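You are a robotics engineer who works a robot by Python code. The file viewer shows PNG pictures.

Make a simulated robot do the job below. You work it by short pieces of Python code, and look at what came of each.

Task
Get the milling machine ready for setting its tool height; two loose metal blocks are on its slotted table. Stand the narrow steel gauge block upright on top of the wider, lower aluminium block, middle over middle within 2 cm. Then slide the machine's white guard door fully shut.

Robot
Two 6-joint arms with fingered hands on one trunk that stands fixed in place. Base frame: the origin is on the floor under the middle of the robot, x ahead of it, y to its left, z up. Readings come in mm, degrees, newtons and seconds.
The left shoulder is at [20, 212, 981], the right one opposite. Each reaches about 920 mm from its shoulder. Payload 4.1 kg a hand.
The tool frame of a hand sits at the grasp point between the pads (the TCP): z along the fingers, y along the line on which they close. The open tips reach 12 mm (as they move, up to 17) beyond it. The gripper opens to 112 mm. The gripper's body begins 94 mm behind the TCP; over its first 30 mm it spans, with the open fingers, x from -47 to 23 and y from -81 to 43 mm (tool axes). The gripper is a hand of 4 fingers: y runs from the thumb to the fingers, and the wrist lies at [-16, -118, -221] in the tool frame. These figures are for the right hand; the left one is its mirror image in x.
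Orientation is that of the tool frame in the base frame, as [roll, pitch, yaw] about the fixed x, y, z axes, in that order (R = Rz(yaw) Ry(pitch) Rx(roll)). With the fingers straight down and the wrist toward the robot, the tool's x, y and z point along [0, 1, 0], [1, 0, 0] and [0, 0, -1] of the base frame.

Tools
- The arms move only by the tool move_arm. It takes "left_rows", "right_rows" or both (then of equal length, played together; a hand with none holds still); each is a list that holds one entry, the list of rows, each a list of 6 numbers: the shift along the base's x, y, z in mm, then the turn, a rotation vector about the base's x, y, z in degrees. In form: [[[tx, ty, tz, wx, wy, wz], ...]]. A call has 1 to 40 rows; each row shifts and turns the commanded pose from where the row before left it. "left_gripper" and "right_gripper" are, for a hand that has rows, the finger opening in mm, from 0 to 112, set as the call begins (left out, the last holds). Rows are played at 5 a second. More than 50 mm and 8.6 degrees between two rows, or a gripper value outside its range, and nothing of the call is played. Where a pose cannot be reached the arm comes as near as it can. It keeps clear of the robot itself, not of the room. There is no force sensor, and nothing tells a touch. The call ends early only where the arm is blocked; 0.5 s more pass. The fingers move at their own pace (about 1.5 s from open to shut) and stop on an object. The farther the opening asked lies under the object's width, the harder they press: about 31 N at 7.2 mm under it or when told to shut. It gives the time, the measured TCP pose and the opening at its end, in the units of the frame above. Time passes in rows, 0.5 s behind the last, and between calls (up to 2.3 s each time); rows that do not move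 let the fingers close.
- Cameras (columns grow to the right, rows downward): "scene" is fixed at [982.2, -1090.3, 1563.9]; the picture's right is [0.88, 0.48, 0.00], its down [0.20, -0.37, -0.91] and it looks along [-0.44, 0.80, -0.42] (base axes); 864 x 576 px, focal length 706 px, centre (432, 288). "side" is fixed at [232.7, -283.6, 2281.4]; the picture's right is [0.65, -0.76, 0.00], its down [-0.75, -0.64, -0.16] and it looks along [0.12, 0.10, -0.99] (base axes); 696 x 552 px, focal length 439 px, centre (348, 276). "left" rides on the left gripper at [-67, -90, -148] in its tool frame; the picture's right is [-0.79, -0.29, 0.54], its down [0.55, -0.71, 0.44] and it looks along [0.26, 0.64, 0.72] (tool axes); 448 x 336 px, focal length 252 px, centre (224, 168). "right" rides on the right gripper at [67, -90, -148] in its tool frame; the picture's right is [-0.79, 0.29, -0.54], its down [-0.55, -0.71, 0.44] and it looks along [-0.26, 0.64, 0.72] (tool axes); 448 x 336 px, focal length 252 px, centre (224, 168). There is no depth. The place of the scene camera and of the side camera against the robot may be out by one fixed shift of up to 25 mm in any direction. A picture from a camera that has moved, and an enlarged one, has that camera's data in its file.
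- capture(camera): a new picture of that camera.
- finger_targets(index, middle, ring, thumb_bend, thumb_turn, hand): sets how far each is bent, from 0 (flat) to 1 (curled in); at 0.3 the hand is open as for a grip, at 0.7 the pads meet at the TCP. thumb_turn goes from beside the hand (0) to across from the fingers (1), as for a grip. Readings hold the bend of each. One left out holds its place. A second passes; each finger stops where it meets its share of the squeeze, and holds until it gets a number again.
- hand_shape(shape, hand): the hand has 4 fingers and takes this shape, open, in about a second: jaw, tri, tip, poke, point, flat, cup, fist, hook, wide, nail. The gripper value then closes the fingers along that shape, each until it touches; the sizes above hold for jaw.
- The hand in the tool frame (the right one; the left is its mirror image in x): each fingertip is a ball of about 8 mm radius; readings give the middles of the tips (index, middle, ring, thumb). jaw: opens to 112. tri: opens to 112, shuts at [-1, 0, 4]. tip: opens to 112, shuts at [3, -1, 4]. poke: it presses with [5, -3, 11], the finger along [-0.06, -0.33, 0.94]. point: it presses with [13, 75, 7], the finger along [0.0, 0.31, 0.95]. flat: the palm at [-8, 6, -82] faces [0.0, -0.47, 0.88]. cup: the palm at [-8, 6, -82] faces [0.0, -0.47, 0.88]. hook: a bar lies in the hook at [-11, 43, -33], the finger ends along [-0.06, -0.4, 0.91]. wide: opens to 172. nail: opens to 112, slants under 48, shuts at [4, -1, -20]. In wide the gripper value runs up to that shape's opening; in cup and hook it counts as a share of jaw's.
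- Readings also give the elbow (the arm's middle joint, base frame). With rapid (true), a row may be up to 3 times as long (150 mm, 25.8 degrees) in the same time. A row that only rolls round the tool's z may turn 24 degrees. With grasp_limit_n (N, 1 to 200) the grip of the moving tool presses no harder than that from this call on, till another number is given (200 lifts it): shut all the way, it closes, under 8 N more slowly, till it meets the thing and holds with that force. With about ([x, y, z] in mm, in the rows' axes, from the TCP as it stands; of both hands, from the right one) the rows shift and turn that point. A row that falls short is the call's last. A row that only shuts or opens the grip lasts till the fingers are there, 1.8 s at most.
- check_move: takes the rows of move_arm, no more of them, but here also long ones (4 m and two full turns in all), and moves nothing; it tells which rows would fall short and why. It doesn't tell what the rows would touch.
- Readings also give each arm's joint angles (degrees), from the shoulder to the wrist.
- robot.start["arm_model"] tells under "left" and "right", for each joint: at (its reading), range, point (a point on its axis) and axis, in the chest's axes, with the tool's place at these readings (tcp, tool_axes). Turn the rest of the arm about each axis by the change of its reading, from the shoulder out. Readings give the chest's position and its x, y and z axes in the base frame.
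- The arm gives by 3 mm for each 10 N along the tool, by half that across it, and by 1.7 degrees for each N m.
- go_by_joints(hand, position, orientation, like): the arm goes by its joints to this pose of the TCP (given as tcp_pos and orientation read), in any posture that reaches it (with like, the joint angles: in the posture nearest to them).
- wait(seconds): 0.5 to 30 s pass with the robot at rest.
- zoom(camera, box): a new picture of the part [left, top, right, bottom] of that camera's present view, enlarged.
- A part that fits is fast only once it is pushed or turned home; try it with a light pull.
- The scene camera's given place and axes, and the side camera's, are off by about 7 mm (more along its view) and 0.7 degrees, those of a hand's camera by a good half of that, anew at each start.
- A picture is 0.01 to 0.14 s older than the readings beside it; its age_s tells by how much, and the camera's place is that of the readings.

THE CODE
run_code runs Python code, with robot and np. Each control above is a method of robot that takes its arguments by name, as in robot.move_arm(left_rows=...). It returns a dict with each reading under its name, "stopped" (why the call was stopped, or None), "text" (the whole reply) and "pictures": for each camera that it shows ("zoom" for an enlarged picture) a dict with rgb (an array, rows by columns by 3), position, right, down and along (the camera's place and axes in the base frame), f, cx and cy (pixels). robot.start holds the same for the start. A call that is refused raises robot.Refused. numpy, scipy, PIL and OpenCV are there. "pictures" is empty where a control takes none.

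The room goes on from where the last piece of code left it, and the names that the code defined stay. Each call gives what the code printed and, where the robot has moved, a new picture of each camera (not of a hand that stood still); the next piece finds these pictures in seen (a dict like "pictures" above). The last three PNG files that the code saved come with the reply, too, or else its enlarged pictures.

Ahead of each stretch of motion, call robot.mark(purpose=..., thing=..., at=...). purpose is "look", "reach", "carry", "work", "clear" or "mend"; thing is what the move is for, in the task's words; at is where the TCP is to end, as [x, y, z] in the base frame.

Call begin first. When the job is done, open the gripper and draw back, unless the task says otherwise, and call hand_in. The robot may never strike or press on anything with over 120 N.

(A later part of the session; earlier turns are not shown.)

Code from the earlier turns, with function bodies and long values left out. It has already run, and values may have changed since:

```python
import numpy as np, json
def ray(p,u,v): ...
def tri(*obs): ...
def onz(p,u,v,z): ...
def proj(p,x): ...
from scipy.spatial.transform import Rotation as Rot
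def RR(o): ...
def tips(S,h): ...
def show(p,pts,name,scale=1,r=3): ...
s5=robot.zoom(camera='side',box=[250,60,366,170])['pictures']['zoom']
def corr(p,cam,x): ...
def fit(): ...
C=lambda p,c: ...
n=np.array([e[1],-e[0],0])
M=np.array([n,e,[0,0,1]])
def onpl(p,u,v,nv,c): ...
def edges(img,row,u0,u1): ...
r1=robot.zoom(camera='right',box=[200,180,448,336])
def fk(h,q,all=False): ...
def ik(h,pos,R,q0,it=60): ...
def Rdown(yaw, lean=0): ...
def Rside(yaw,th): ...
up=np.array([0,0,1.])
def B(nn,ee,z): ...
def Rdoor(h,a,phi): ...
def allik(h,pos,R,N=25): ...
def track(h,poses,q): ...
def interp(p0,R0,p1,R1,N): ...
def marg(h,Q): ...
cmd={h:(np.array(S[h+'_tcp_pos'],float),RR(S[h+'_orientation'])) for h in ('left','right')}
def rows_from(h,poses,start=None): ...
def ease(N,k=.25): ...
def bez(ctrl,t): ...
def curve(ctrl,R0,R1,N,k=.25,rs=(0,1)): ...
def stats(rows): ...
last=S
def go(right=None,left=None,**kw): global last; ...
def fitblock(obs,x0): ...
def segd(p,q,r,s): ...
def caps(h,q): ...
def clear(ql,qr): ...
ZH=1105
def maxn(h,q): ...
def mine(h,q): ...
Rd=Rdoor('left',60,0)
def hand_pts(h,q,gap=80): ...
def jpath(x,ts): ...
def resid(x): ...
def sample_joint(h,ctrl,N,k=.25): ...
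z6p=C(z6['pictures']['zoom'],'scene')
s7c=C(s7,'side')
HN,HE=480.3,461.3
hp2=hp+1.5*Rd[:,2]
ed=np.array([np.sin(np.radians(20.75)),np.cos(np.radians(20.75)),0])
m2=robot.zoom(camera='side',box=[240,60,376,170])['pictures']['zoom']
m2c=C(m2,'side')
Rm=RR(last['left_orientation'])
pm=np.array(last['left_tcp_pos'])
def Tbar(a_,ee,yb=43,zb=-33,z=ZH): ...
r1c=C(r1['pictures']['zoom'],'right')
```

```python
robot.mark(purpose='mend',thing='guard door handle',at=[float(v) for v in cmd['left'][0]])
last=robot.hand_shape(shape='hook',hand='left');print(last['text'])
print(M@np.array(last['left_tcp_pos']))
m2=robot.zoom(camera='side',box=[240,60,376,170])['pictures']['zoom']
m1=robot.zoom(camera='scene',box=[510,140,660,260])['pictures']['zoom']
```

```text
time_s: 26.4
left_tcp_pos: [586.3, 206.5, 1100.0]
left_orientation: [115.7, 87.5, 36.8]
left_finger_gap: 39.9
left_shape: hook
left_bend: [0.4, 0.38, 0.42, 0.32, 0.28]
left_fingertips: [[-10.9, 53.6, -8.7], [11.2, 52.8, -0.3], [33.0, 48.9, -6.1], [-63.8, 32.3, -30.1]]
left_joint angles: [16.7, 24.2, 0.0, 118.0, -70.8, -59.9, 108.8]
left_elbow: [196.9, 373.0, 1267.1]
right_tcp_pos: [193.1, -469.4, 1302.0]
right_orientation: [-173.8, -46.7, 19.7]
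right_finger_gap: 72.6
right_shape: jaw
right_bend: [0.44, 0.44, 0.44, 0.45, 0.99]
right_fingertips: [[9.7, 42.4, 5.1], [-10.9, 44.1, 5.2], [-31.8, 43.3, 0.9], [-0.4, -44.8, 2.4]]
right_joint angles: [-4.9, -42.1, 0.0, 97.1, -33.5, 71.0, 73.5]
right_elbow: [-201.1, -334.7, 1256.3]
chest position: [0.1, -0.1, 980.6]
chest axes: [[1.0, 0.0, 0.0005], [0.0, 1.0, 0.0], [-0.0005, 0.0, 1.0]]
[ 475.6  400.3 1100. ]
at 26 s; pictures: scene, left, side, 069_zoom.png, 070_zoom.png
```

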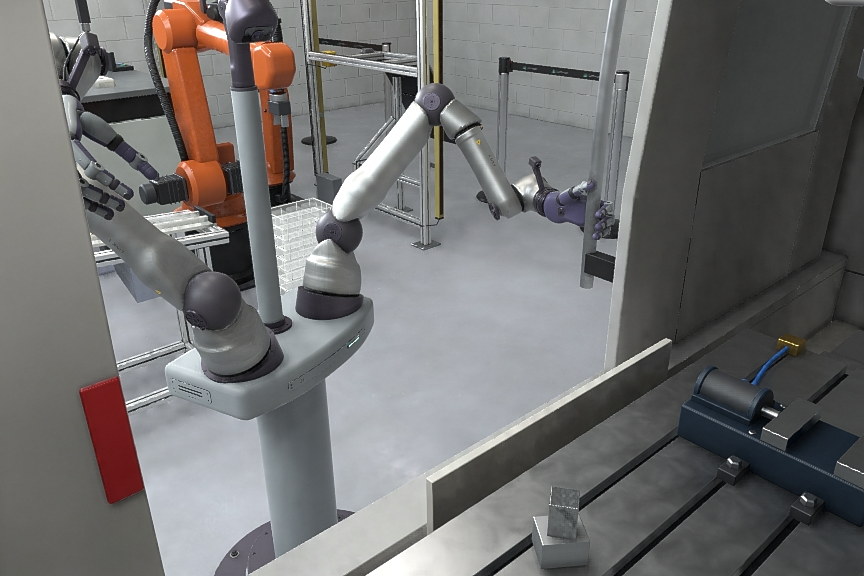

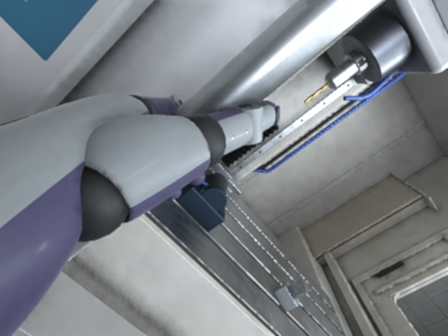

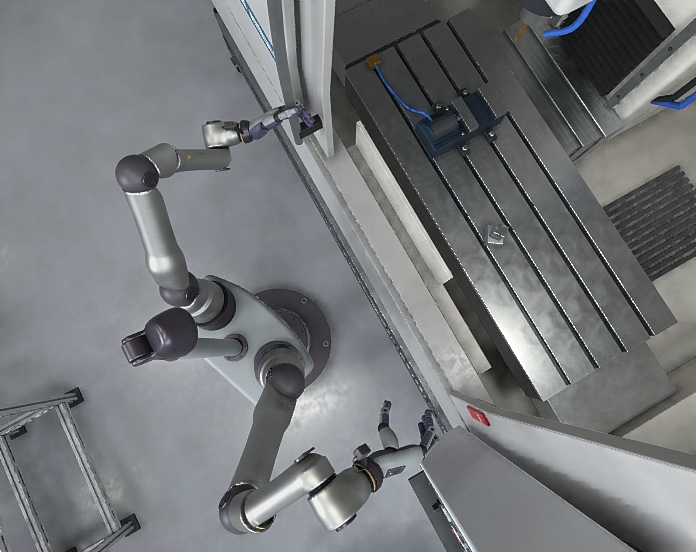

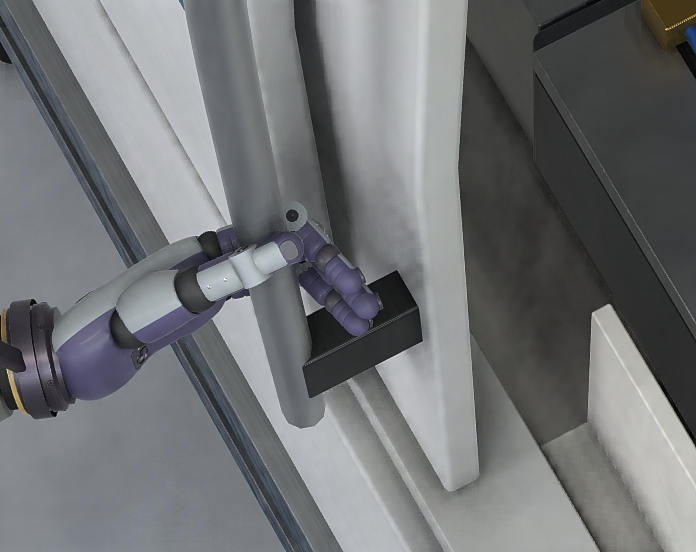

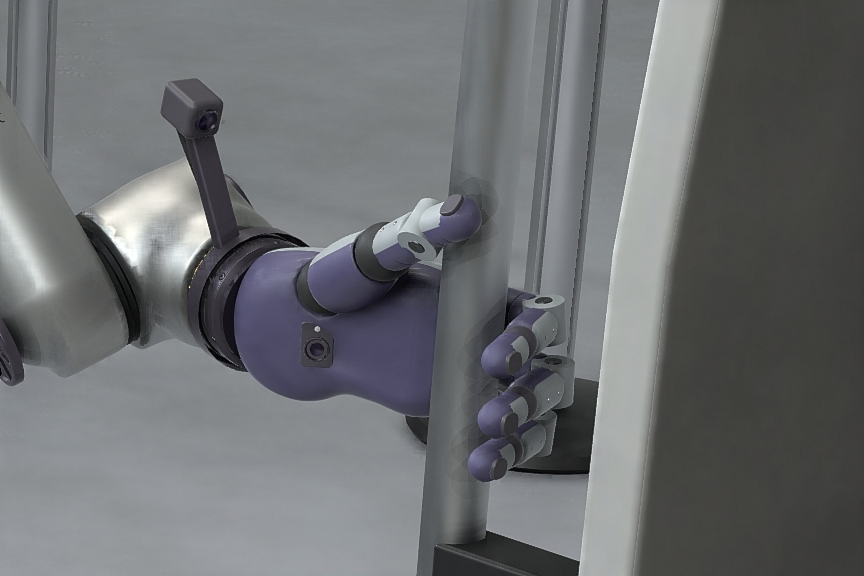

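```python
robot.mark(purpose='mend',thing='guard door handle',at=[float(v) for v in cmd['left'][0]])
last=robot.finger_targets(thumb_bend=0.3,thumb_turn=0.7,hand='left');print(last['text'])
print(M@np.array(last['left_tcp_pos']),tips(last,'left')@M.T)
m2=robot.zoom(camera='side',box=[250,80,350,160])['pictures']['zoom']
m1=robot.zoom(camera='scene',box=[510,140,660,260])['pictures']['zoom']
```

```text
time_s: 27.4
left_tcp_pos: [590.3, 209.5, 1104.3]
left_orientation: [134.8, 89.8, 54.3]
left_finger_gap: 66.3
left_shape: fingers
left_bend: [0.4, 0.38, 0.42, 0.32, 0.4]
left_fingertips: [[-10.9, 53.6, -8.7], [11.2, 52.8, -0.3], [32.9, 48.7, -7.3], [-74.7, 4.4, -21.1]]
left_joint angles: [17.3, 24.7, 0.0, 115.5, -74.4, -59.8, 114.4]
left_elbow: [200.1, 374.8, 1266.4]
right_tcp_pos: [193.5, -469.3, 1301.9]
right_orientation: [-173.9, -46.6, 19.7]
right_finger_gap: 72.6
right_shape: jaw
right_bend: [0.44, 0.44, 0.44, 0.45, 0.99]
right_fingertips: [[9.7, 42.4, 5.1], [-10.9, 44.1, 5.2], [-31.8, 43.3, 0.9], [-0.4, -44.8, 2.4]]
right_joint angles: [-5.0, -42.1, 0.0, 97.1, -33.5, 71.1, 73.4]
right_elbow: [-201.1, -334.7, 1256.3]
chest position: [0.5, -0.1, 980.6]
chest axes: [[1.0, -0.0001, 0.0], [0.0001, 1.0, 0.0], [0.0, 0.0, 1.0]]
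[ 478.3  404.5 1104.3] [[ 520.2  438.9 1115.4]
 [ 523.8  431.3 1093.2]
 [ 516.7  435.4 1071.5]
 [ 471.4  424.7 1179.1]]
at 27 s; pictures: scene, left, side, 073_zoom.png, 074_zoom.png
```

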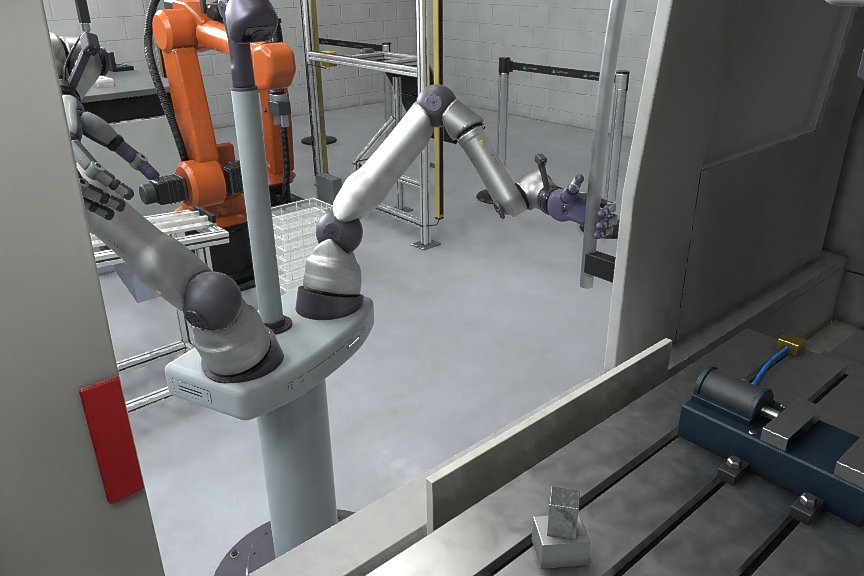

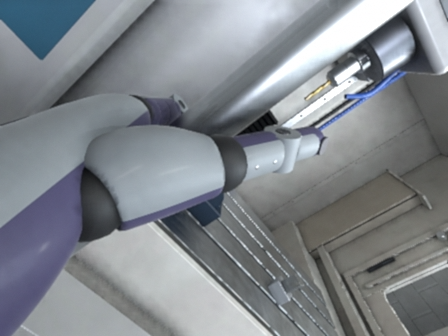

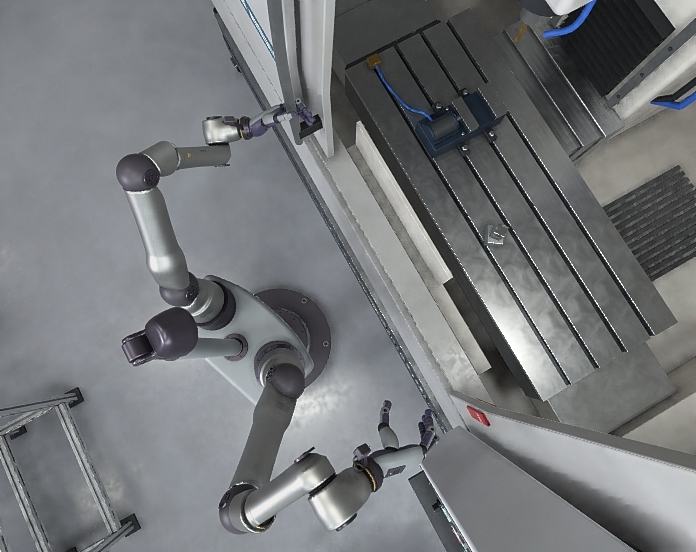

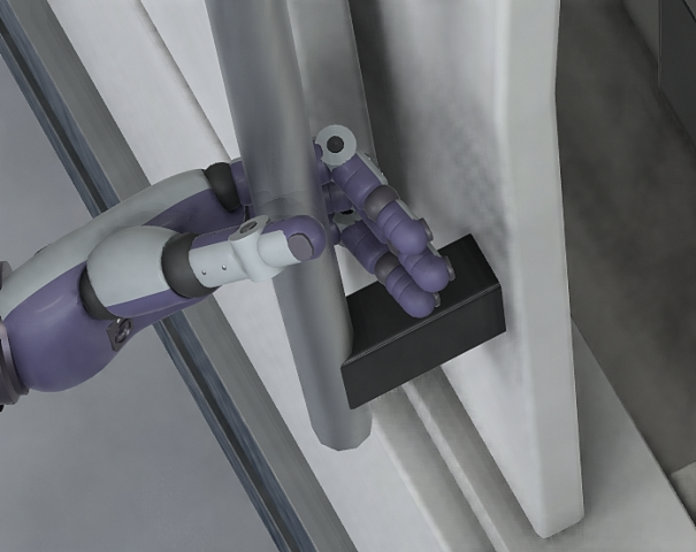

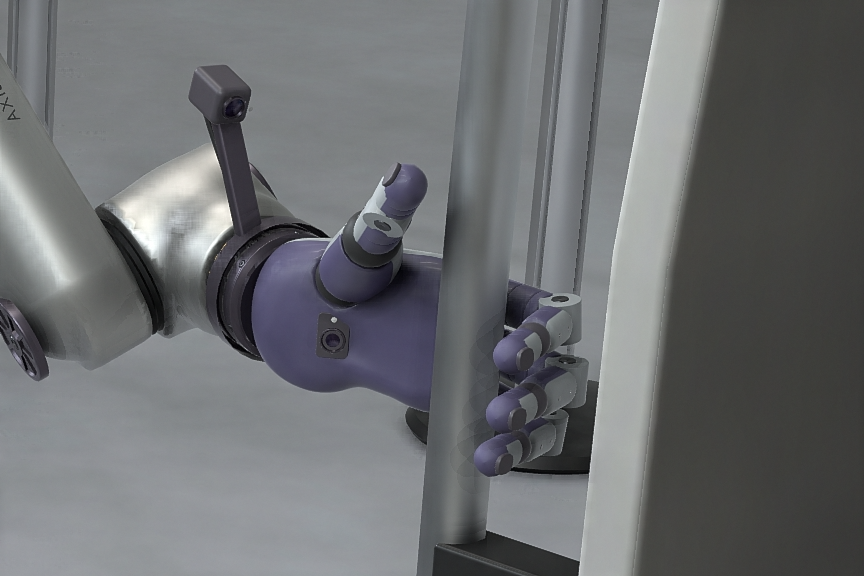

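```python
m2c=C(m2,'side')
Rm=RR(last['left_orientation']);pm=np.array(last['left_tcp_pos'])
FJ={}
for nm,uv,zz in [('mcp',(222,186),1120),('pip',(335,145),1124),('dip',(380,203),1118),('tip',(408,237),1115.4),('mtip',(428,272),1093),('rtip',(417,298),1071.5)]:
    FJ[nm]=Rm.T@(onz(m2c,*uv,zz)-pm);print(nm,FJ[nm])
print('bracket',M@onz(m2c,342,366,1020.7))
print('bar in tool',Rm.T@(B(HN,HE,ZH)-pm))
```

```text
mcp [-15.4  29.9 -84.1]
pip [-19.4  67.5 -52.1]
dip [-13.5  57.8 -25. ]
tip [-11.   52.   -8.2]
mtip [11.4 52.5 -0.9]
rtip [32.9 48.9 -6.2]
bracket [ 482.2  448.2 1020.7]
bar in tool [ -0.5  30.3 -48.1]
at 27 s; pictures: none, as the robot has not moved
```

```python
bar0=B(HN,HE,0)
def Tslide(d,z=1088,yb=39,zb=-46,a1=86):
    a_=60+(a1-60)*np.clip(d/860,0,1)
    R=Rdoor('left',a_,0);return bar0-ed*d+up*z-R@np.array([0,yb,zb]),R
ds=list(np.linspace(0,880,12))+[900,920,935,945]
Q,E=track('left',[Tslide(d) for d in ds],last['left_joint angles'])
for d,q,er in zip(ds,Q,E): print(round(d),q.round().astype(int),round(er),round(clear(q,last['right_joint angles'])[0]))
print(robot.check_move(left_rows=[rows_from('left',[Tslide(d) for d in ds])])['text'])
print(M@Tslide(0)[0],M@cmd['left'][0])
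```

```text
0 [ 18  25   0 118 -74 -62 111] 0 197
80 [  9  23   0 128 -64 -60 103] 0 197
160 [ -2  22   0 135 -52 -60  95] 0 197
240 [-14  24   0 138 -40 -60  89] 0 197
320 [-27  27   0 139 -28 -61  85] 0 197
400 [-39  31   0 136 -17 -62  82] 0 197
480 [-49  37   0 131  -8 -61  81] 0 197
560 [-57  42   0 123  -2 -58  80] 0 197
640 [-64  49   0 112   3 -53  79] 0 158
720 [-70  55   0  99   8 -46  78] 0 129
800 [-74  63   0  82  12 -38  75] 0 117
880 [-78  73   0  59  21 -25  67] 0 99
900 [-79  77   0  51  28 -21  60] 0 87
920 [-79  81   0  40  41 -15  46] 0 75
935 [-77  84   0  28  70  -9  16] 0 63
945 [-74  88   0  20 103  -6 -19] 0 57
left hand would fall short: row 16 (row 16: the arm can't take that pose from this posture; short by 7.0 mm and 0.0 degrees; another posture of the arm reaches the last pose)
left fingertips at the last pose, as now bent (base frame): [[281.0, -661.0, 1099.0], [278.0, -670.0, 1077.0], [276.0, -662.0, 1055.0], [237.0, -636.0, 1163.0]]
[ 469.5  402.  1088. ] [ 479.   403.5 1105. ]
at 27 s; pictures: scene, side
```

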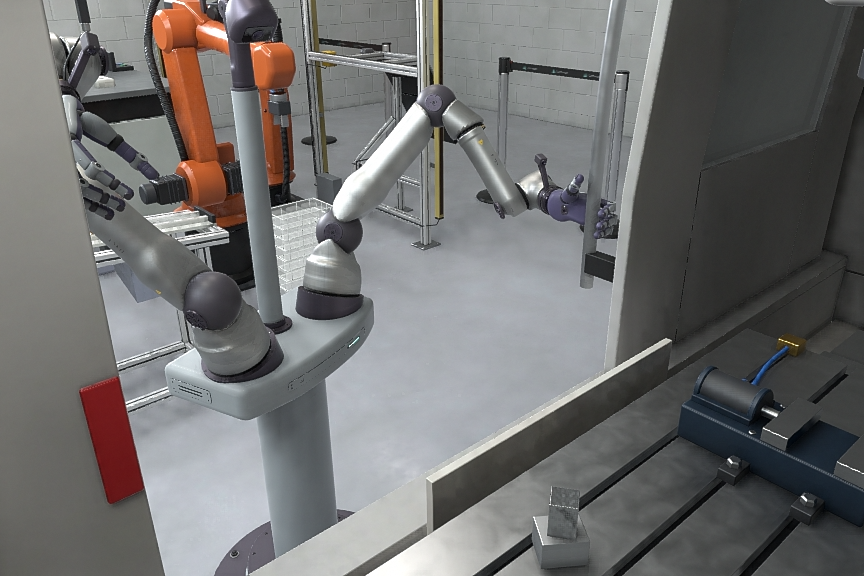

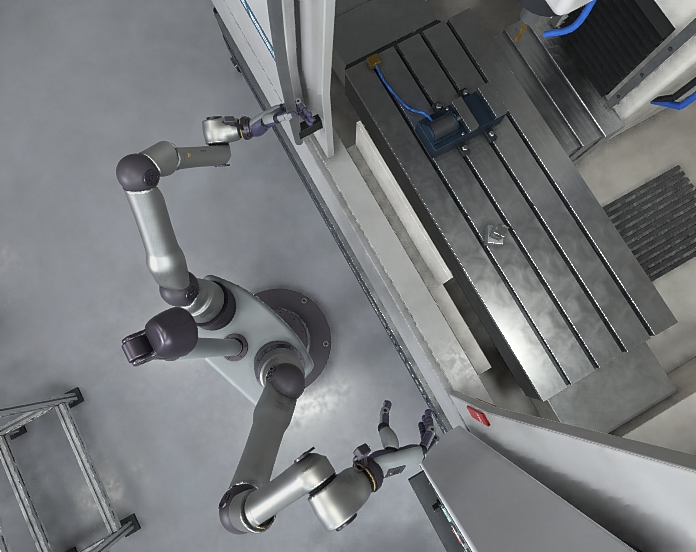

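```python
robot.mark(purpose='work',thing='white guard door',at=[float(v) for v in Tslide(922)[0]])
seg=[Tslide(-1,z=1097,yb=34,zb=-47),Tslide(1,z=1089,yb=38,zb=-46.3)]+[Tslide(d) for d in (8,20,37,58,80,99,113,120)]
print(stats(rows_from('left',seg)))
r=go(left=seg)
print(M@np.array(last['left_tcp_pos']),M@cmd['left'][0],tips(last,'left')@M.T)
print('rot err',np.degrees(Rot.from_matrix(RR(last['left_orientation'])@cmd['left'][1].T).as_rotvec()))
m2=robot.zoom(camera='side',box=[260,100,376,192])['pictures']['zoom']
show(C(m2,'side'),[B(482.2,448.4-120,1020.7)],'a.png')
```

```text
(10, np.float64(21.9), np.float64(0.7))
time_s: 29.7
left_tcp_pos: [537.0, 105.7, 1087.9]
left_orientation: [155.6, 89.7, 71.9]
left_finger_gap: 66.8
left_shape: fingers
left_bend: [0.39, 0.38, 0.4, 0.32, 0.39]
left_fingertips: [[-11.5, 54.4, -9.0], [11.6, 54.1, -1.3], [32.9, 50.9, -7.2], [-74.7, 4.4, -21.1]]
left_joint angles: [4.5, 22.0, 0.0, 131.2, -58.6, -59.4, 99.1]
left_elbow: [194.6, 334.2, 1288.0]
right_tcp_pos: [193.6, -469.1, 1302.0]
right_orientation: [-173.9, -46.6, 19.7]
right_finger_gap: 72.6
right_shape: jaw
right_bend: [0.44, 0.44, 0.44, 0.45, 0.99]
right_fingertips: [[9.7, 42.4, 5.1], [-10.9, 44.1, 5.2], [-31.8, 43.3, 0.9], [-0.4, -44.8, 2.4]]
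right_joint angles: [-5.0, -42.1, 0.0, 97.1, -33.6, 71.1, 73.5]
right_elbow: [-201.1, -334.7, 1256.3]
left joints allow a turn about the tool's z of: [120.0, -40.0]
chest position: [-0.6, 0.8, 981.7]
chest axes: [[1.0, -0.0001, -0.0002], [0.0001, 1.0, -0.0003], [0.0002, 0.0003, 1.0]]
[ 465.1  288.6 1087.9] [ 465.7  282.8 1088. ] [[ 509.4  321.2 1099.6]
 [ 512.7  314.3 1076.4]
 [ 507.1  318.2 1055.1]
 [ 459.4  309.  1162.7]]
rot err [ 0.3 -0.1  0.6]
at 30 s; pictures: scene, left, side, a.png
```

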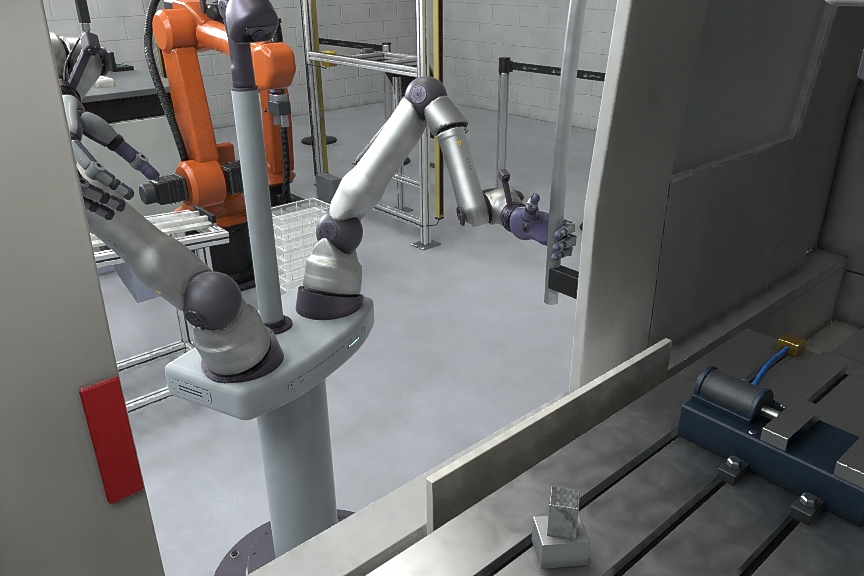

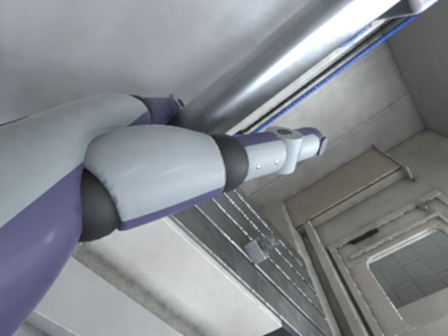

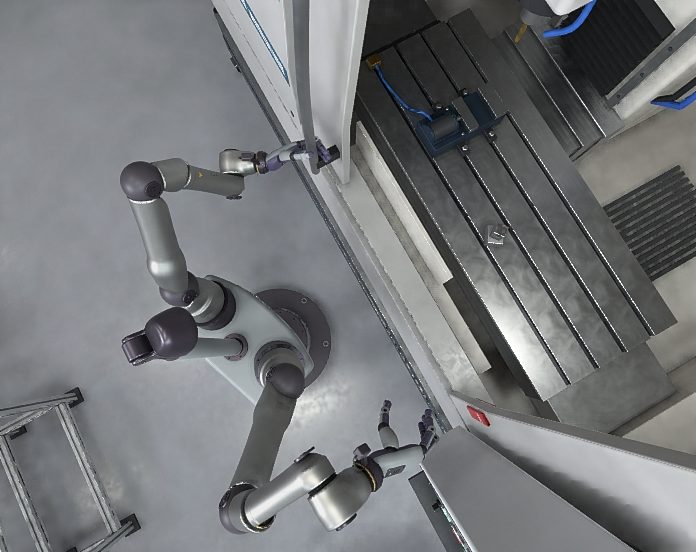

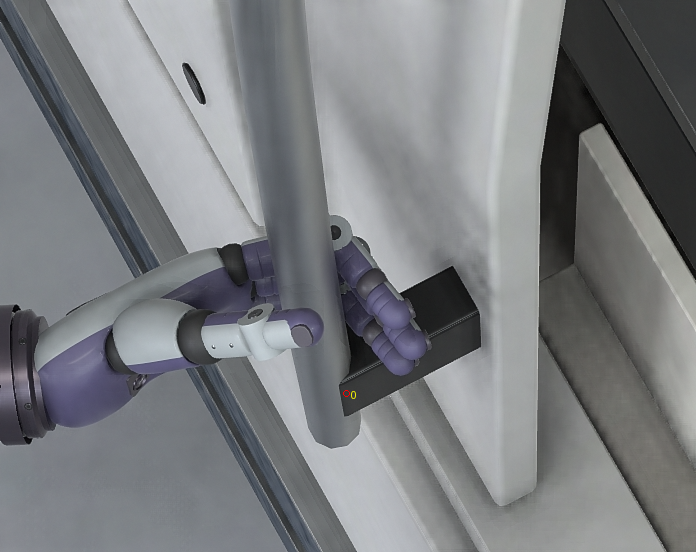

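```python
seg=[Tslide(120+745*s) for s in ease(32,.17)]
print(stats(rows_from('left',seg)))
r=go(left=seg)
print(M@np.array(last['left_tcp_pos']),M@cmd['left'][0],tips(last,'left')@M.T)
print('rot err',np.degrees(Rot.from_matrix(RR(last['left_orientation'])@cmd['left'][1].T).as_rotvec()))
m2=robot.zoom(camera='side',box=[400,340,516,432])['pictures']['zoom']
m1=robot.zoom(camera='scene',box=[0,300,300,576])['pictures']['zoom']
```

```text
(32, np.float64(27.8), np.float64(0.8))
time_s: 36.4
left_tcp_pos: [263.3, -576.1, 1087.0]
left_orientation: [161.7, 89.7, 55.8]
left_finger_gap: 66.7
left_shape: fingers
left_bend: [0.39, 0.38, 0.4, 0.32, 0.39]
left_fingertips: [[-11.7, 54.9, -8.6], [11.6, 54.1, -1.3], [32.9, 50.9, -7.2], [-74.7, 4.4, -21.1]]
left_joint angles: [-76.6, 70.4, 0.0, 65.9, 17.8, -28.5, 69.5]
left_elbow: [102.7, -91.1, 1188.0]
right_tcp_pos: [194.1, -468.7, 1303.3]
right_orientation: [-173.9, -46.6, 19.7]
right_finger_gap: 72.6
right_shape: jaw
right_bend: [0.44, 0.44, 0.44, 0.45, 0.99]
right_fingertips: [[9.7, 42.4, 5.1], [-10.9, 44.1, 5.2], [-31.8, 43.3, 0.9], [-0.4, -44.8, 2.4]]
right_joint angles: [-5.1, -42.1, 0.0, 97.1, -33.6, 71.1, 73.6]
right_elbow: [-200.2, -333.9, 1256.4]
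left joints allow a turn about the tool's z of: [90.0, -10.0]
chest position: [-0.5, 0.9, 981.7]
chest axes: [[1.0, 0.0, -0.0003], [0.0, 1.0, -0.0003], [0.0003, 0.0003, 1.0]]
[ 449.8 -446.  1087. ] [ 443.6 -452.3 1088. ] [[ 503.8 -432.9 1098.8]
 [ 503.6 -440.1 1075.5]
 [ 500.  -434.4 1054.2]
 [ 452.4 -424.9 1161.8]]
rot err [ 0.2 -0.2  0.8]
at 36 s; pictures: scene, left, side, 082_zoom.png, 083_zoom.png
```

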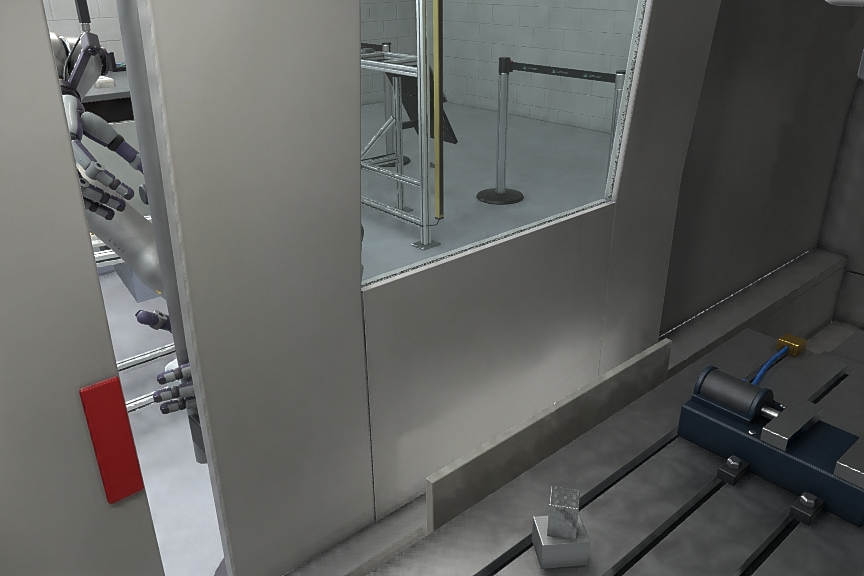

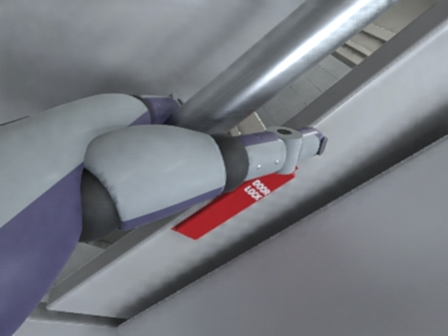

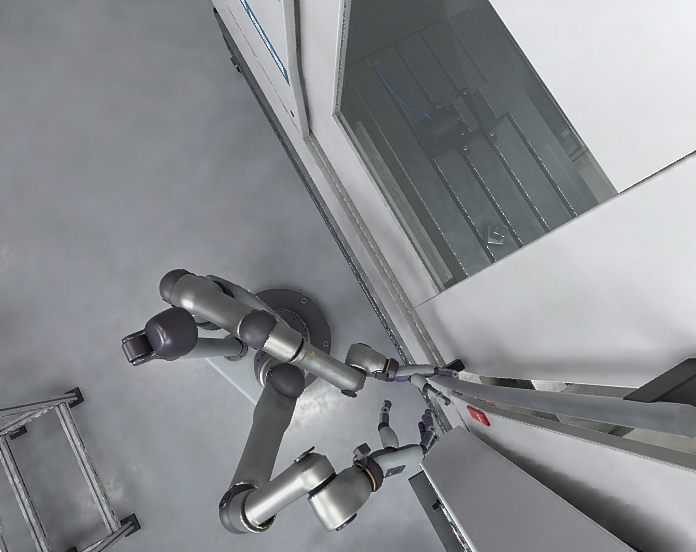

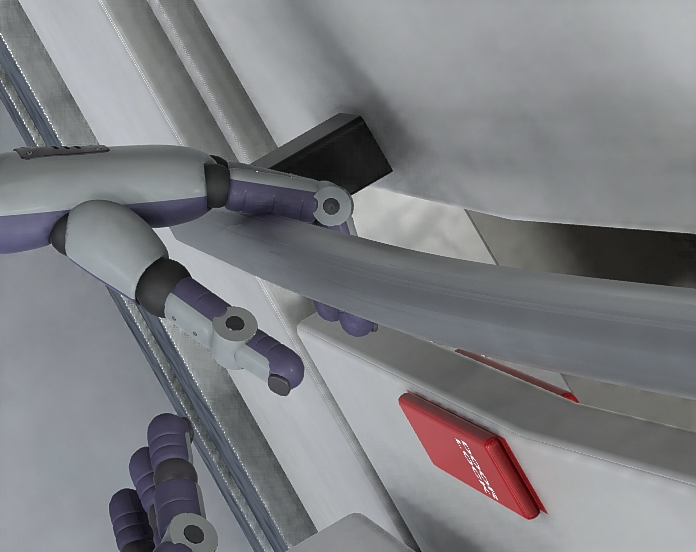

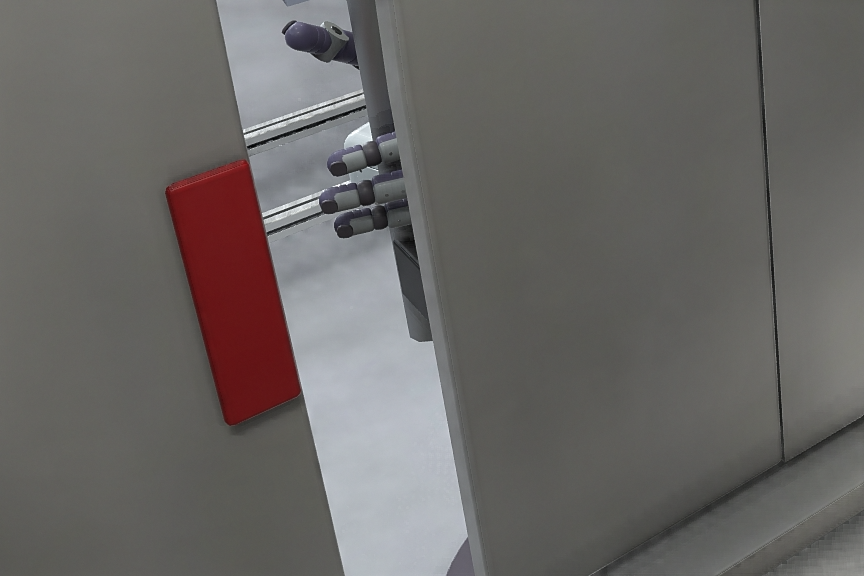

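```python
m2c=C(m2,'side');m1c=C(m1,'scene')
print('bracket',M@onz(m2c,358,116,1020.7),M@onz(m2c,392,172,1020.7),' at start',M@onz(C(s5,'side'),397,270,1020.7),M@onz(C(s5,'side'),417,306,1020.7))
print('door edge side',[M@onpl(m2c,*uv,n,562) for uv in [(395,192),(505,218)]])
print('door edge scene',[M@onpl(m1c,*uv,n,562) for uv in [(376,0),(405,200),(470,575)]],[M@onpl(m1c,*uv,n,588) for uv in [(394,0),(488,575)]])
Rm=RR(last['left_orientation']);pm=np.array(last['left_tcp_pos'])
for nm,uv,zz in [('mcp',(217,184),1103),('pip',(332,206),1107),('mtip',(352,320),1075.5),('mnail',(378,327),1075.5)]:
    w=onz(m2c,*uv,zz);print(nm,M@w,Rm.T@(w-pm))
print('red',M@onz(m2c,486,442,1146),M@onz(m2c,400,398,1010))
lc=C(seen['left'],'left')
x,err=tri((lc,172,229),(m2c,400,398));print(M@x,err)
x,err=tri((lc,197,240),(m2c,436,463));print(M@x,err)
m3=robot.zoom(camera='side',box=[440,340,696,480])['pictures']['zoom']
m4=robot.capture(camera='right')
```

```text
bracket [ 559.8 -371.2 1020.7] [ 560.4 -400.9 1020.7]  at start [ 562.   476.3 1020.7] [ 561.5  449.5 1020.7]
door edge side [array([ 562. , -414. ,  995.1]), array([ 562. , -414.3, 1165.5])]
door edge scene [array([ 562. , -412.4, 1221.8]), array([ 562. , -416.1, 1095.9]), array([ 562. , -417.6,  806.4])] [array([ 588. , -412.2, 1230.9]), array([ 588. , -415.2,  825.3])]
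mcp [ 473.9 -354.  1103. ] [-15.5  31.7 -89.7]
pip [ 512.4 -385.7 1107. ] [-19.6  67.4 -54.9]
mtip [ 500.2 -437.9 1075.5] [11.6 50.9 -3.8]
mnail [ 508.7 -446.1 1075.5] [11.6 58.7  5.1]
red [ 511.9 -492.  1146. ] [ 512.2 -492.9 1010. ]
[ 515.8 -496.   993.6] [1.2, 1.2]
[ 512.3 -529.5  999.7] [1.4, 1.4]
at 36 s; pictures: 085_zoom.png
```

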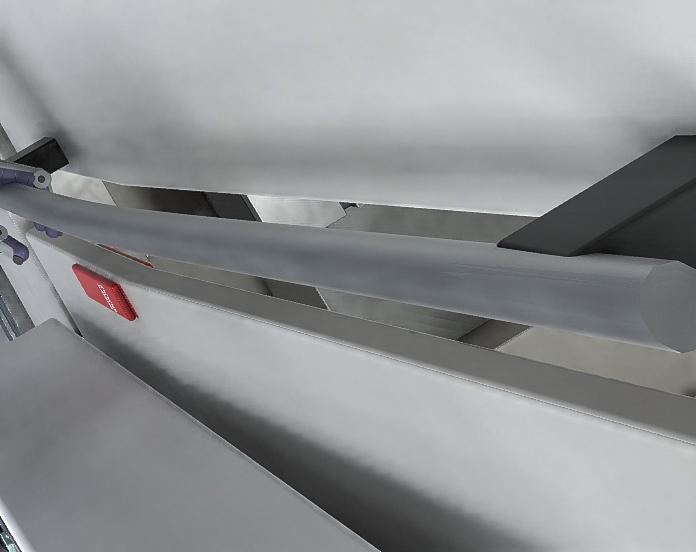

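```python
robot.mark(purpose='work',thing='white guard door',at=[float(v) for v in cmd['left'][0]])
last=robot.finger_targets(thumb_bend=0.12,thumb_turn=0.8,hand='left');print(last['text'])
print(M@np.array(last['left_tcp_pos']),tips(last,'left')@M.T)
m2=robot.zoom(camera='side',box=[380,330,496,422])['pictures']['zoom']
```

```text
time_s: 37.7
left_tcp_pos: [263.2, -576.1, 1087.0]
left_orientation: [161.7, 89.7, 55.7]
left_finger_gap: 120.2
left_shape: fingers
left_bend: [0.39, 0.38, 0.4, 0.28, 0.72]
left_fingertips: [[-11.7, 54.9, -8.6], [11.6, 54.1, -1.3], [32.9, 50.9, -7.2], [-43.5, -77.0, -8.6]]
left_joint angles: [-76.6, 70.5, 0.0, 65.9, 17.8, -28.5, 69.5]
left_elbow: [102.7, -91.1, 1188.0]
right_tcp_pos: [194.2, -468.6, 1303.3]
right_orientation: [-173.9, -46.6, 19.7]
right_finger_gap: 72.6
right_shape: jaw
right_bend: [0.44, 0.44, 0.44, 0.45, 0.99]
right_fingertips: [[9.7, 42.4, 5.1], [-10.9, 44.1, 5.2], [-31.8, 43.3, 0.9], [-0.4, -44.8, 2.4]]
right_joint angles: [-5.1, -42.1, 0.0, 97.1, -33.6, 71.1, 73.6]
right_elbow: [-200.2, -333.9, 1256.4]
chest position: [-0.5, 0.9, 981.7]
chest axes: [[1.0, 0.0001, -0.0003], [-0.0001, 1.0, -0.0003], [0.0003, 0.0003, 1.0]]
[ 449.7 -446.  1087. ] [[ 503.7 -433.  1098.8]
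 [ 503.6 -440.2 1075.5]
 [ 499.9 -434.5 1054.2]
 [ 372.2 -443.9 1130.4]]
at 38 s; pictures: scene, left, side, 088_zoom.png
```

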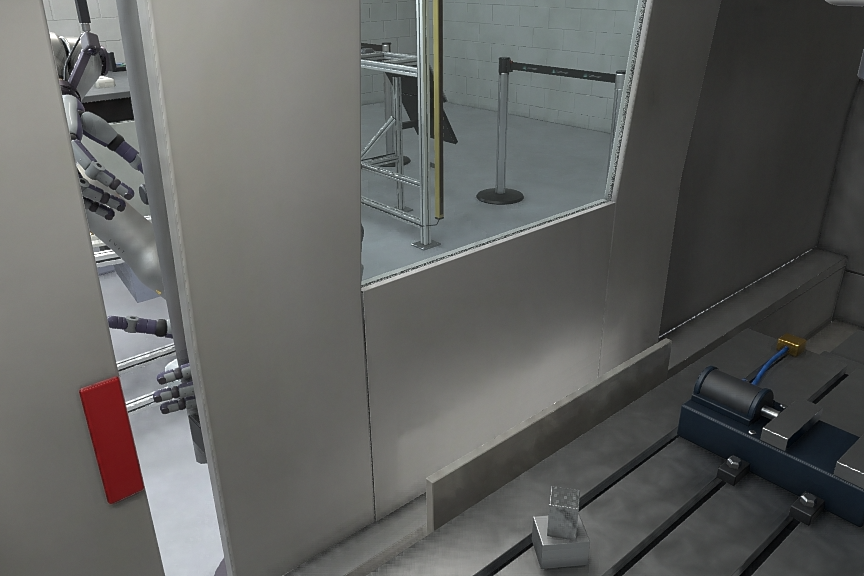

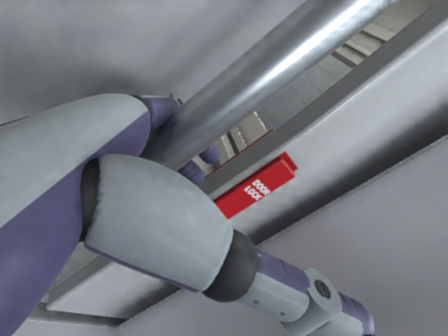

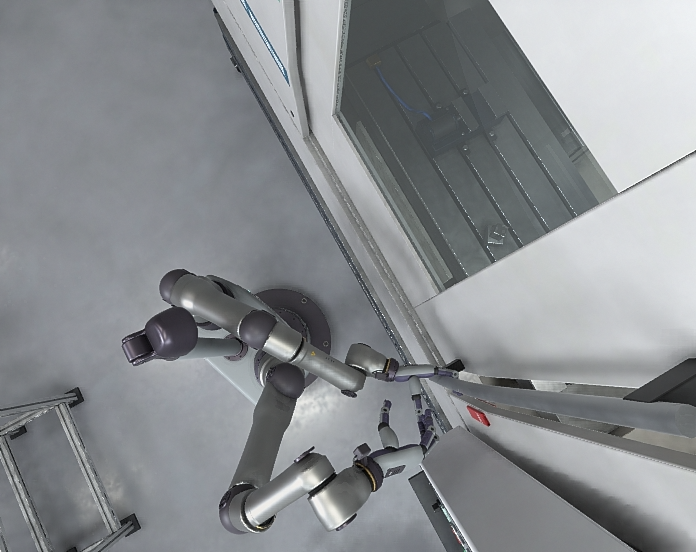

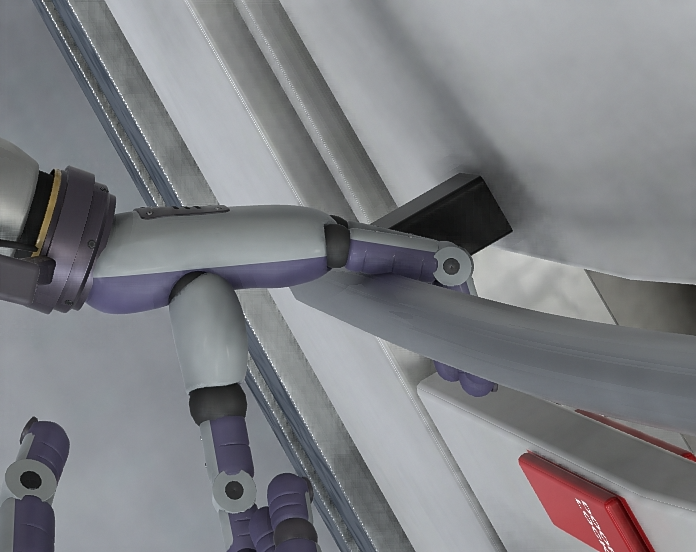

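```python
def Ttip(nn,ee,a_,z=1088):
    R=Rdoor('left',a_,0);return B(nn,ee,z)-R@np.array([0,52.5,-0.3]),R
back=[Ttip(501,-440,85.5),Ttip(507,-425,84.5),Ttip(511,-404,83),Ttip(511,-382,81),Ttip(505,-364,79),Ttip(494,-355,77.5),Ttip(485,-354.5,76.5),Ttip(481.5,-357,76)]
push=[Ttip(481.5,x,76) for x in (-380,-420,-450,-470)]
print(stats(rows_from('left',back)))
Q,E=track('left',back+push,last['left_joint angles']);print(np.c_[Q,E].round())
ck=robot.check_move(left_rows=[rows_from('left',back+push)]);print(ck['text'])
assert 'every row' in ck['text']
robot.mark(purpose='reach',thing='guard door handle',at=[float(v) for v in back[-1][0]])
r=go(left=back)
print(M@np.array(last['left_tcp_pos']),M@cmd['left'][0],tips(last,'left')@M.T)
m2=robot.zoom(camera='side',box=[390,330,490,410])['pictures']['zoom']
m2c=C(m2,'side')
show(m2c,[B(480,-387,z) for z in (943,1055,1077,1099)]+list(tips(last,'left'))+[B(560.4,-400.9,1020.7)],'a.png')
m5=robot.zoom(camera='left',box=[120,60,320,210])['pictures']['zoom']
show(C(m5,'left'),[B(480,-387,z) for z in (1055,1077,1099,1130,1160)]+list(tips(last,'left')),'b.png',scale=2)
```

```text
(8, np.float64(20.2), np.float64(2.0))
[[-76.  70.   0.  66.  17. -29.  70.   0.]
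 [-76.  69.   0.  69.  17. -30.  71.   0.]
 [-75.  67.   0.  73.  17. -33.  71.   0.]
 [-74.  65.   0.  78.  18. -36.  70.   0.]
 [-75.  62.   0.  82.  21. -39.  68.   0.]
 [-76.  61.   0.  86.  24. -41.  66.   0.]
 [-77.  60.   0.  86.  27. -42.  65.   0.]
 [-78.  60.   0.  86.  29. -42.  63.   0.]
 [-79.  63.   0.  80.  32. -39.  60.   0.]
 [-80.  68.   0.  68.  40. -34.  52.   0.]
 [-81.  72.   0.  58.  48. -30.  43.   0.]
 [-82.  75.   0.  50.  55. -28.  35.   0.]]
every row is in reach
left fingertips at the last pose, as now bent (base frame): [[288.0, -601.0, 1099.0], [286.0, -609.0, 1077.0], [284.0, -603.0, 1055.0], [157.0, -586.0, 1130.0]]
time_s: 39.6
left_tcp_pos: [272.0, -497.2, 1088.3]
left_orientation: [178.9, 89.9, 82.1]
left_finger_gap: 122.1
left_shape: fingers
left_bend: [0.4, 0.38, 0.41, 0.16, 0.8]
left_fingertips: [[-10.5, 53.1, -8.8], [10.9, 53.0, 0.3], [33.7, 48.8, -6.9], [-34.2, -81.9, -9.0]]
left_joint angles: [-77.7, 60.3, 0.0, 86.3, 28.5, -42.0, 63.7]
left_elbow: [88.8, -48.1, 1238.3]
right_tcp_pos: [194.1, -468.5, 1301.9]
right_orientation: [-173.9, -46.6, 19.7]
right_finger_gap: 72.6
right_shape: jaw
right_bend: [0.44, 0.44, 0.44, 0.45, 0.99]
right_fingertips: [[9.7, 42.4, 5.1], [-10.9, 44.1, 5.2], [-31.8, 43.3, 0.9], [-0.4, -44.8, 2.4]]
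right_joint angles: [-5.2, -42.1, 0.0, 97.1, -33.7, 71.2, 73.6]
right_elbow: [-200.2, -333.9, 1256.4]
left joints allow a turn about the tool's z of: [290.0, -20.0]
chest position: [-0.8, 0.6, 981.7]
chest axes: [[1.0, 0.0, 0.0], [0.0, 1.0, 0.0], [0.0, 0.0, 1.0]]
[ 430.1 -369.1 1088.3] [ 430.6 -370.  1088. ] [[ 479.5 -347.8 1098.8]
 [ 481.6 -356.6 1077.4]
 [ 475.8 -350.6 1054.6]
 [ 348.4 -380.  1122.5]]
at 40 s; pictures: scene, left, side, a.png, b.png
```

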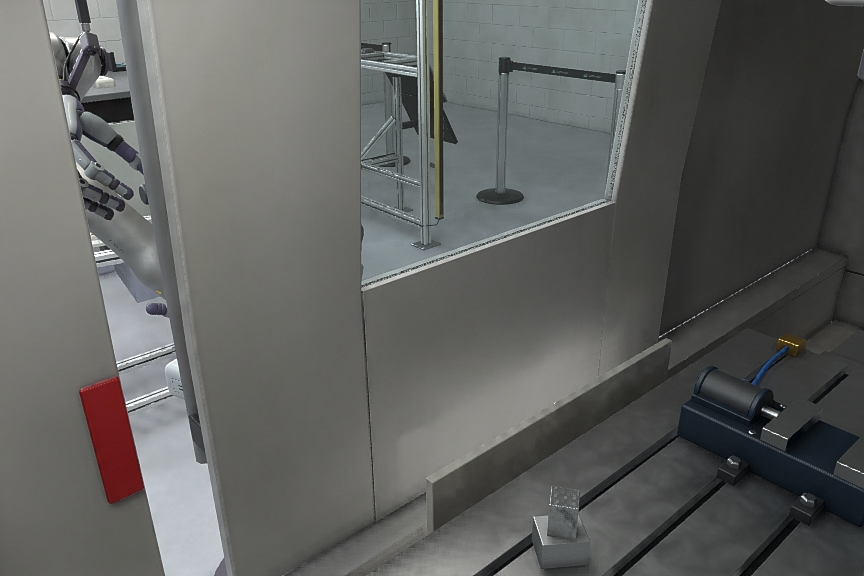

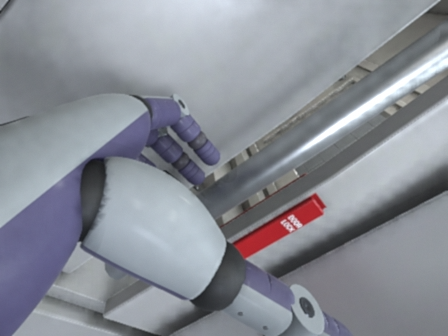

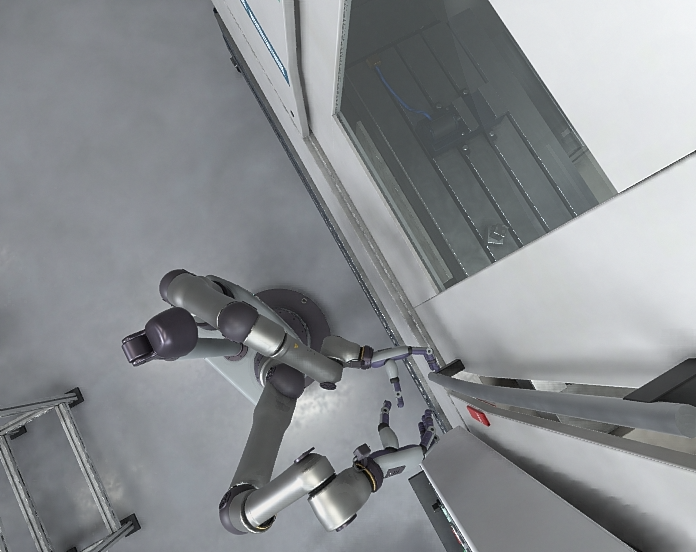

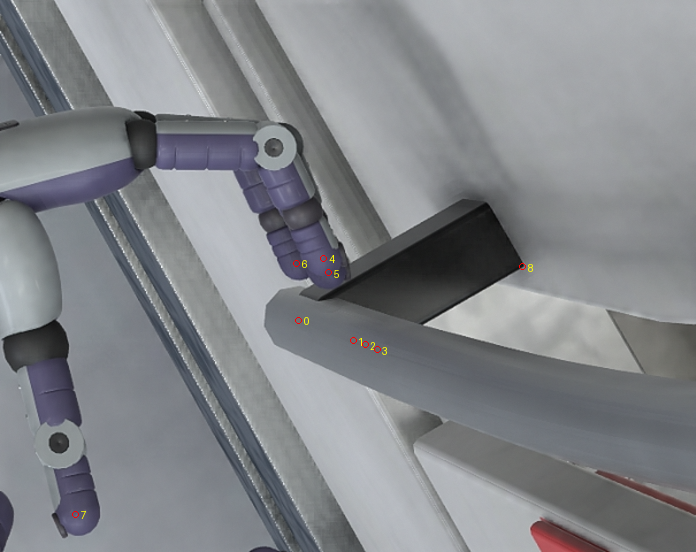

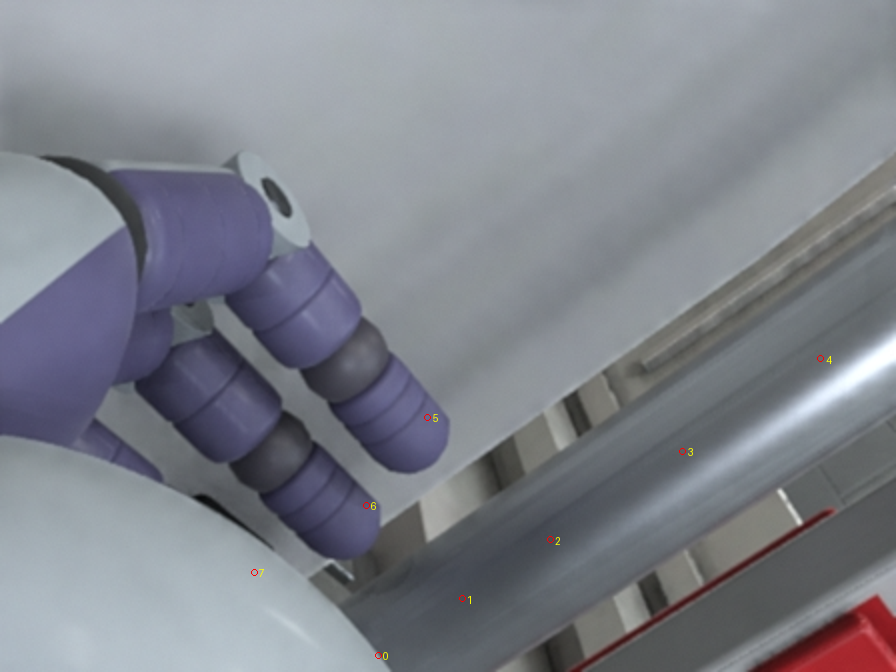

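```python
robot.mark(purpose='work',thing='white guard door',at=[float(v) for v in Ttip(481.5,-456,76)[0]])
r=go(left=[Ttip(481.5,x,76) for x in (-362,-369,-380,-393,-406,-419,-430,-439,-445,-448)])
def state():
    global m2c,m1c
    print('tcp',M@np.array(last['left_tcp_pos']),'cmd',M@cmd['left'][0],'tips',tips(last,'left')@M.T)
    print('rot err',np.degrees(Rot.from_matrix(RR(last['left_orientation'])@cmd['left'][1].T).as_rotvec()))
    m2c=C(robot.zoom(camera='side',box=[410,350,510,430])['pictures']['zoom'],'side')
    m1c=C(robot.zoom(camera='scene',box=[0,300,300,576])['pictures']['zoom'],'scene')
state()
```

```text
time_s: 42.0
left_tcp_pos: [242.9, -578.0, 1087.3]
left_orientation: [148.9, 89.8, 53.2]
left_finger_gap: 122.2
left_shape: fingers
left_bend: [0.4, 0.33, 0.39, 0.12, 0.79]
left_fingertips: [[-10.5, 53.1, -8.8], [11.1, 61.0, -1.0], [33.9, 51.9, -6.9], [-34.2, -81.9, -9.0]]
left_joint angles: [-81.2, 71.3, 0.0, 59.5, 48.2, -31.5, 42.9]
left_elbow: [78.4, -95.5, 1185.6]
right_tcp_pos: [194.3, -468.1, 1302.1]
right_orientation: [-173.9, -46.6, 19.7]
right_finger_gap: 72.6
right_shape: jaw
right_bend: [0.44, 0.44, 0.44, 0.45, 0.99]
right_fingertips: [[9.7, 42.4, 5.1], [-10.9, 44.1, 5.2], [-31.8, 43.3, 0.9], [-0.4, -44.8, 2.4]]
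right_joint angles: [-3.0, -41.9, 0.0, 96.7, -31.8, 70.3, 71.9]
right_elbow: [-199.9, -325.7, 1260.1]
left joints allow a turn about the tool's z of: [120.0, -10.0]
chest position: [-0.6, 0.7, 981.7]
chest axes: [[1.0, -0.0001, -0.0002], [0.0001, 1.0, -0.0002], [0.0002, 0.0002, 1.0]]
tcp [ 431.4 -454.9 1087.3] cmd [ 430.6 -461.  1088. ] tips [[ 480.4 -432.8 1097.9]
 [ 490.1 -438.2 1076.3]
 [ 479.8 -434.7 1053.5]
 [ 349.9 -467.5 1121.4]]
rot err [ 0.2 -0.1  1. ]
at 42 s; pictures: scene, left, side, 096_zoom.png, 097_zoom.png
```

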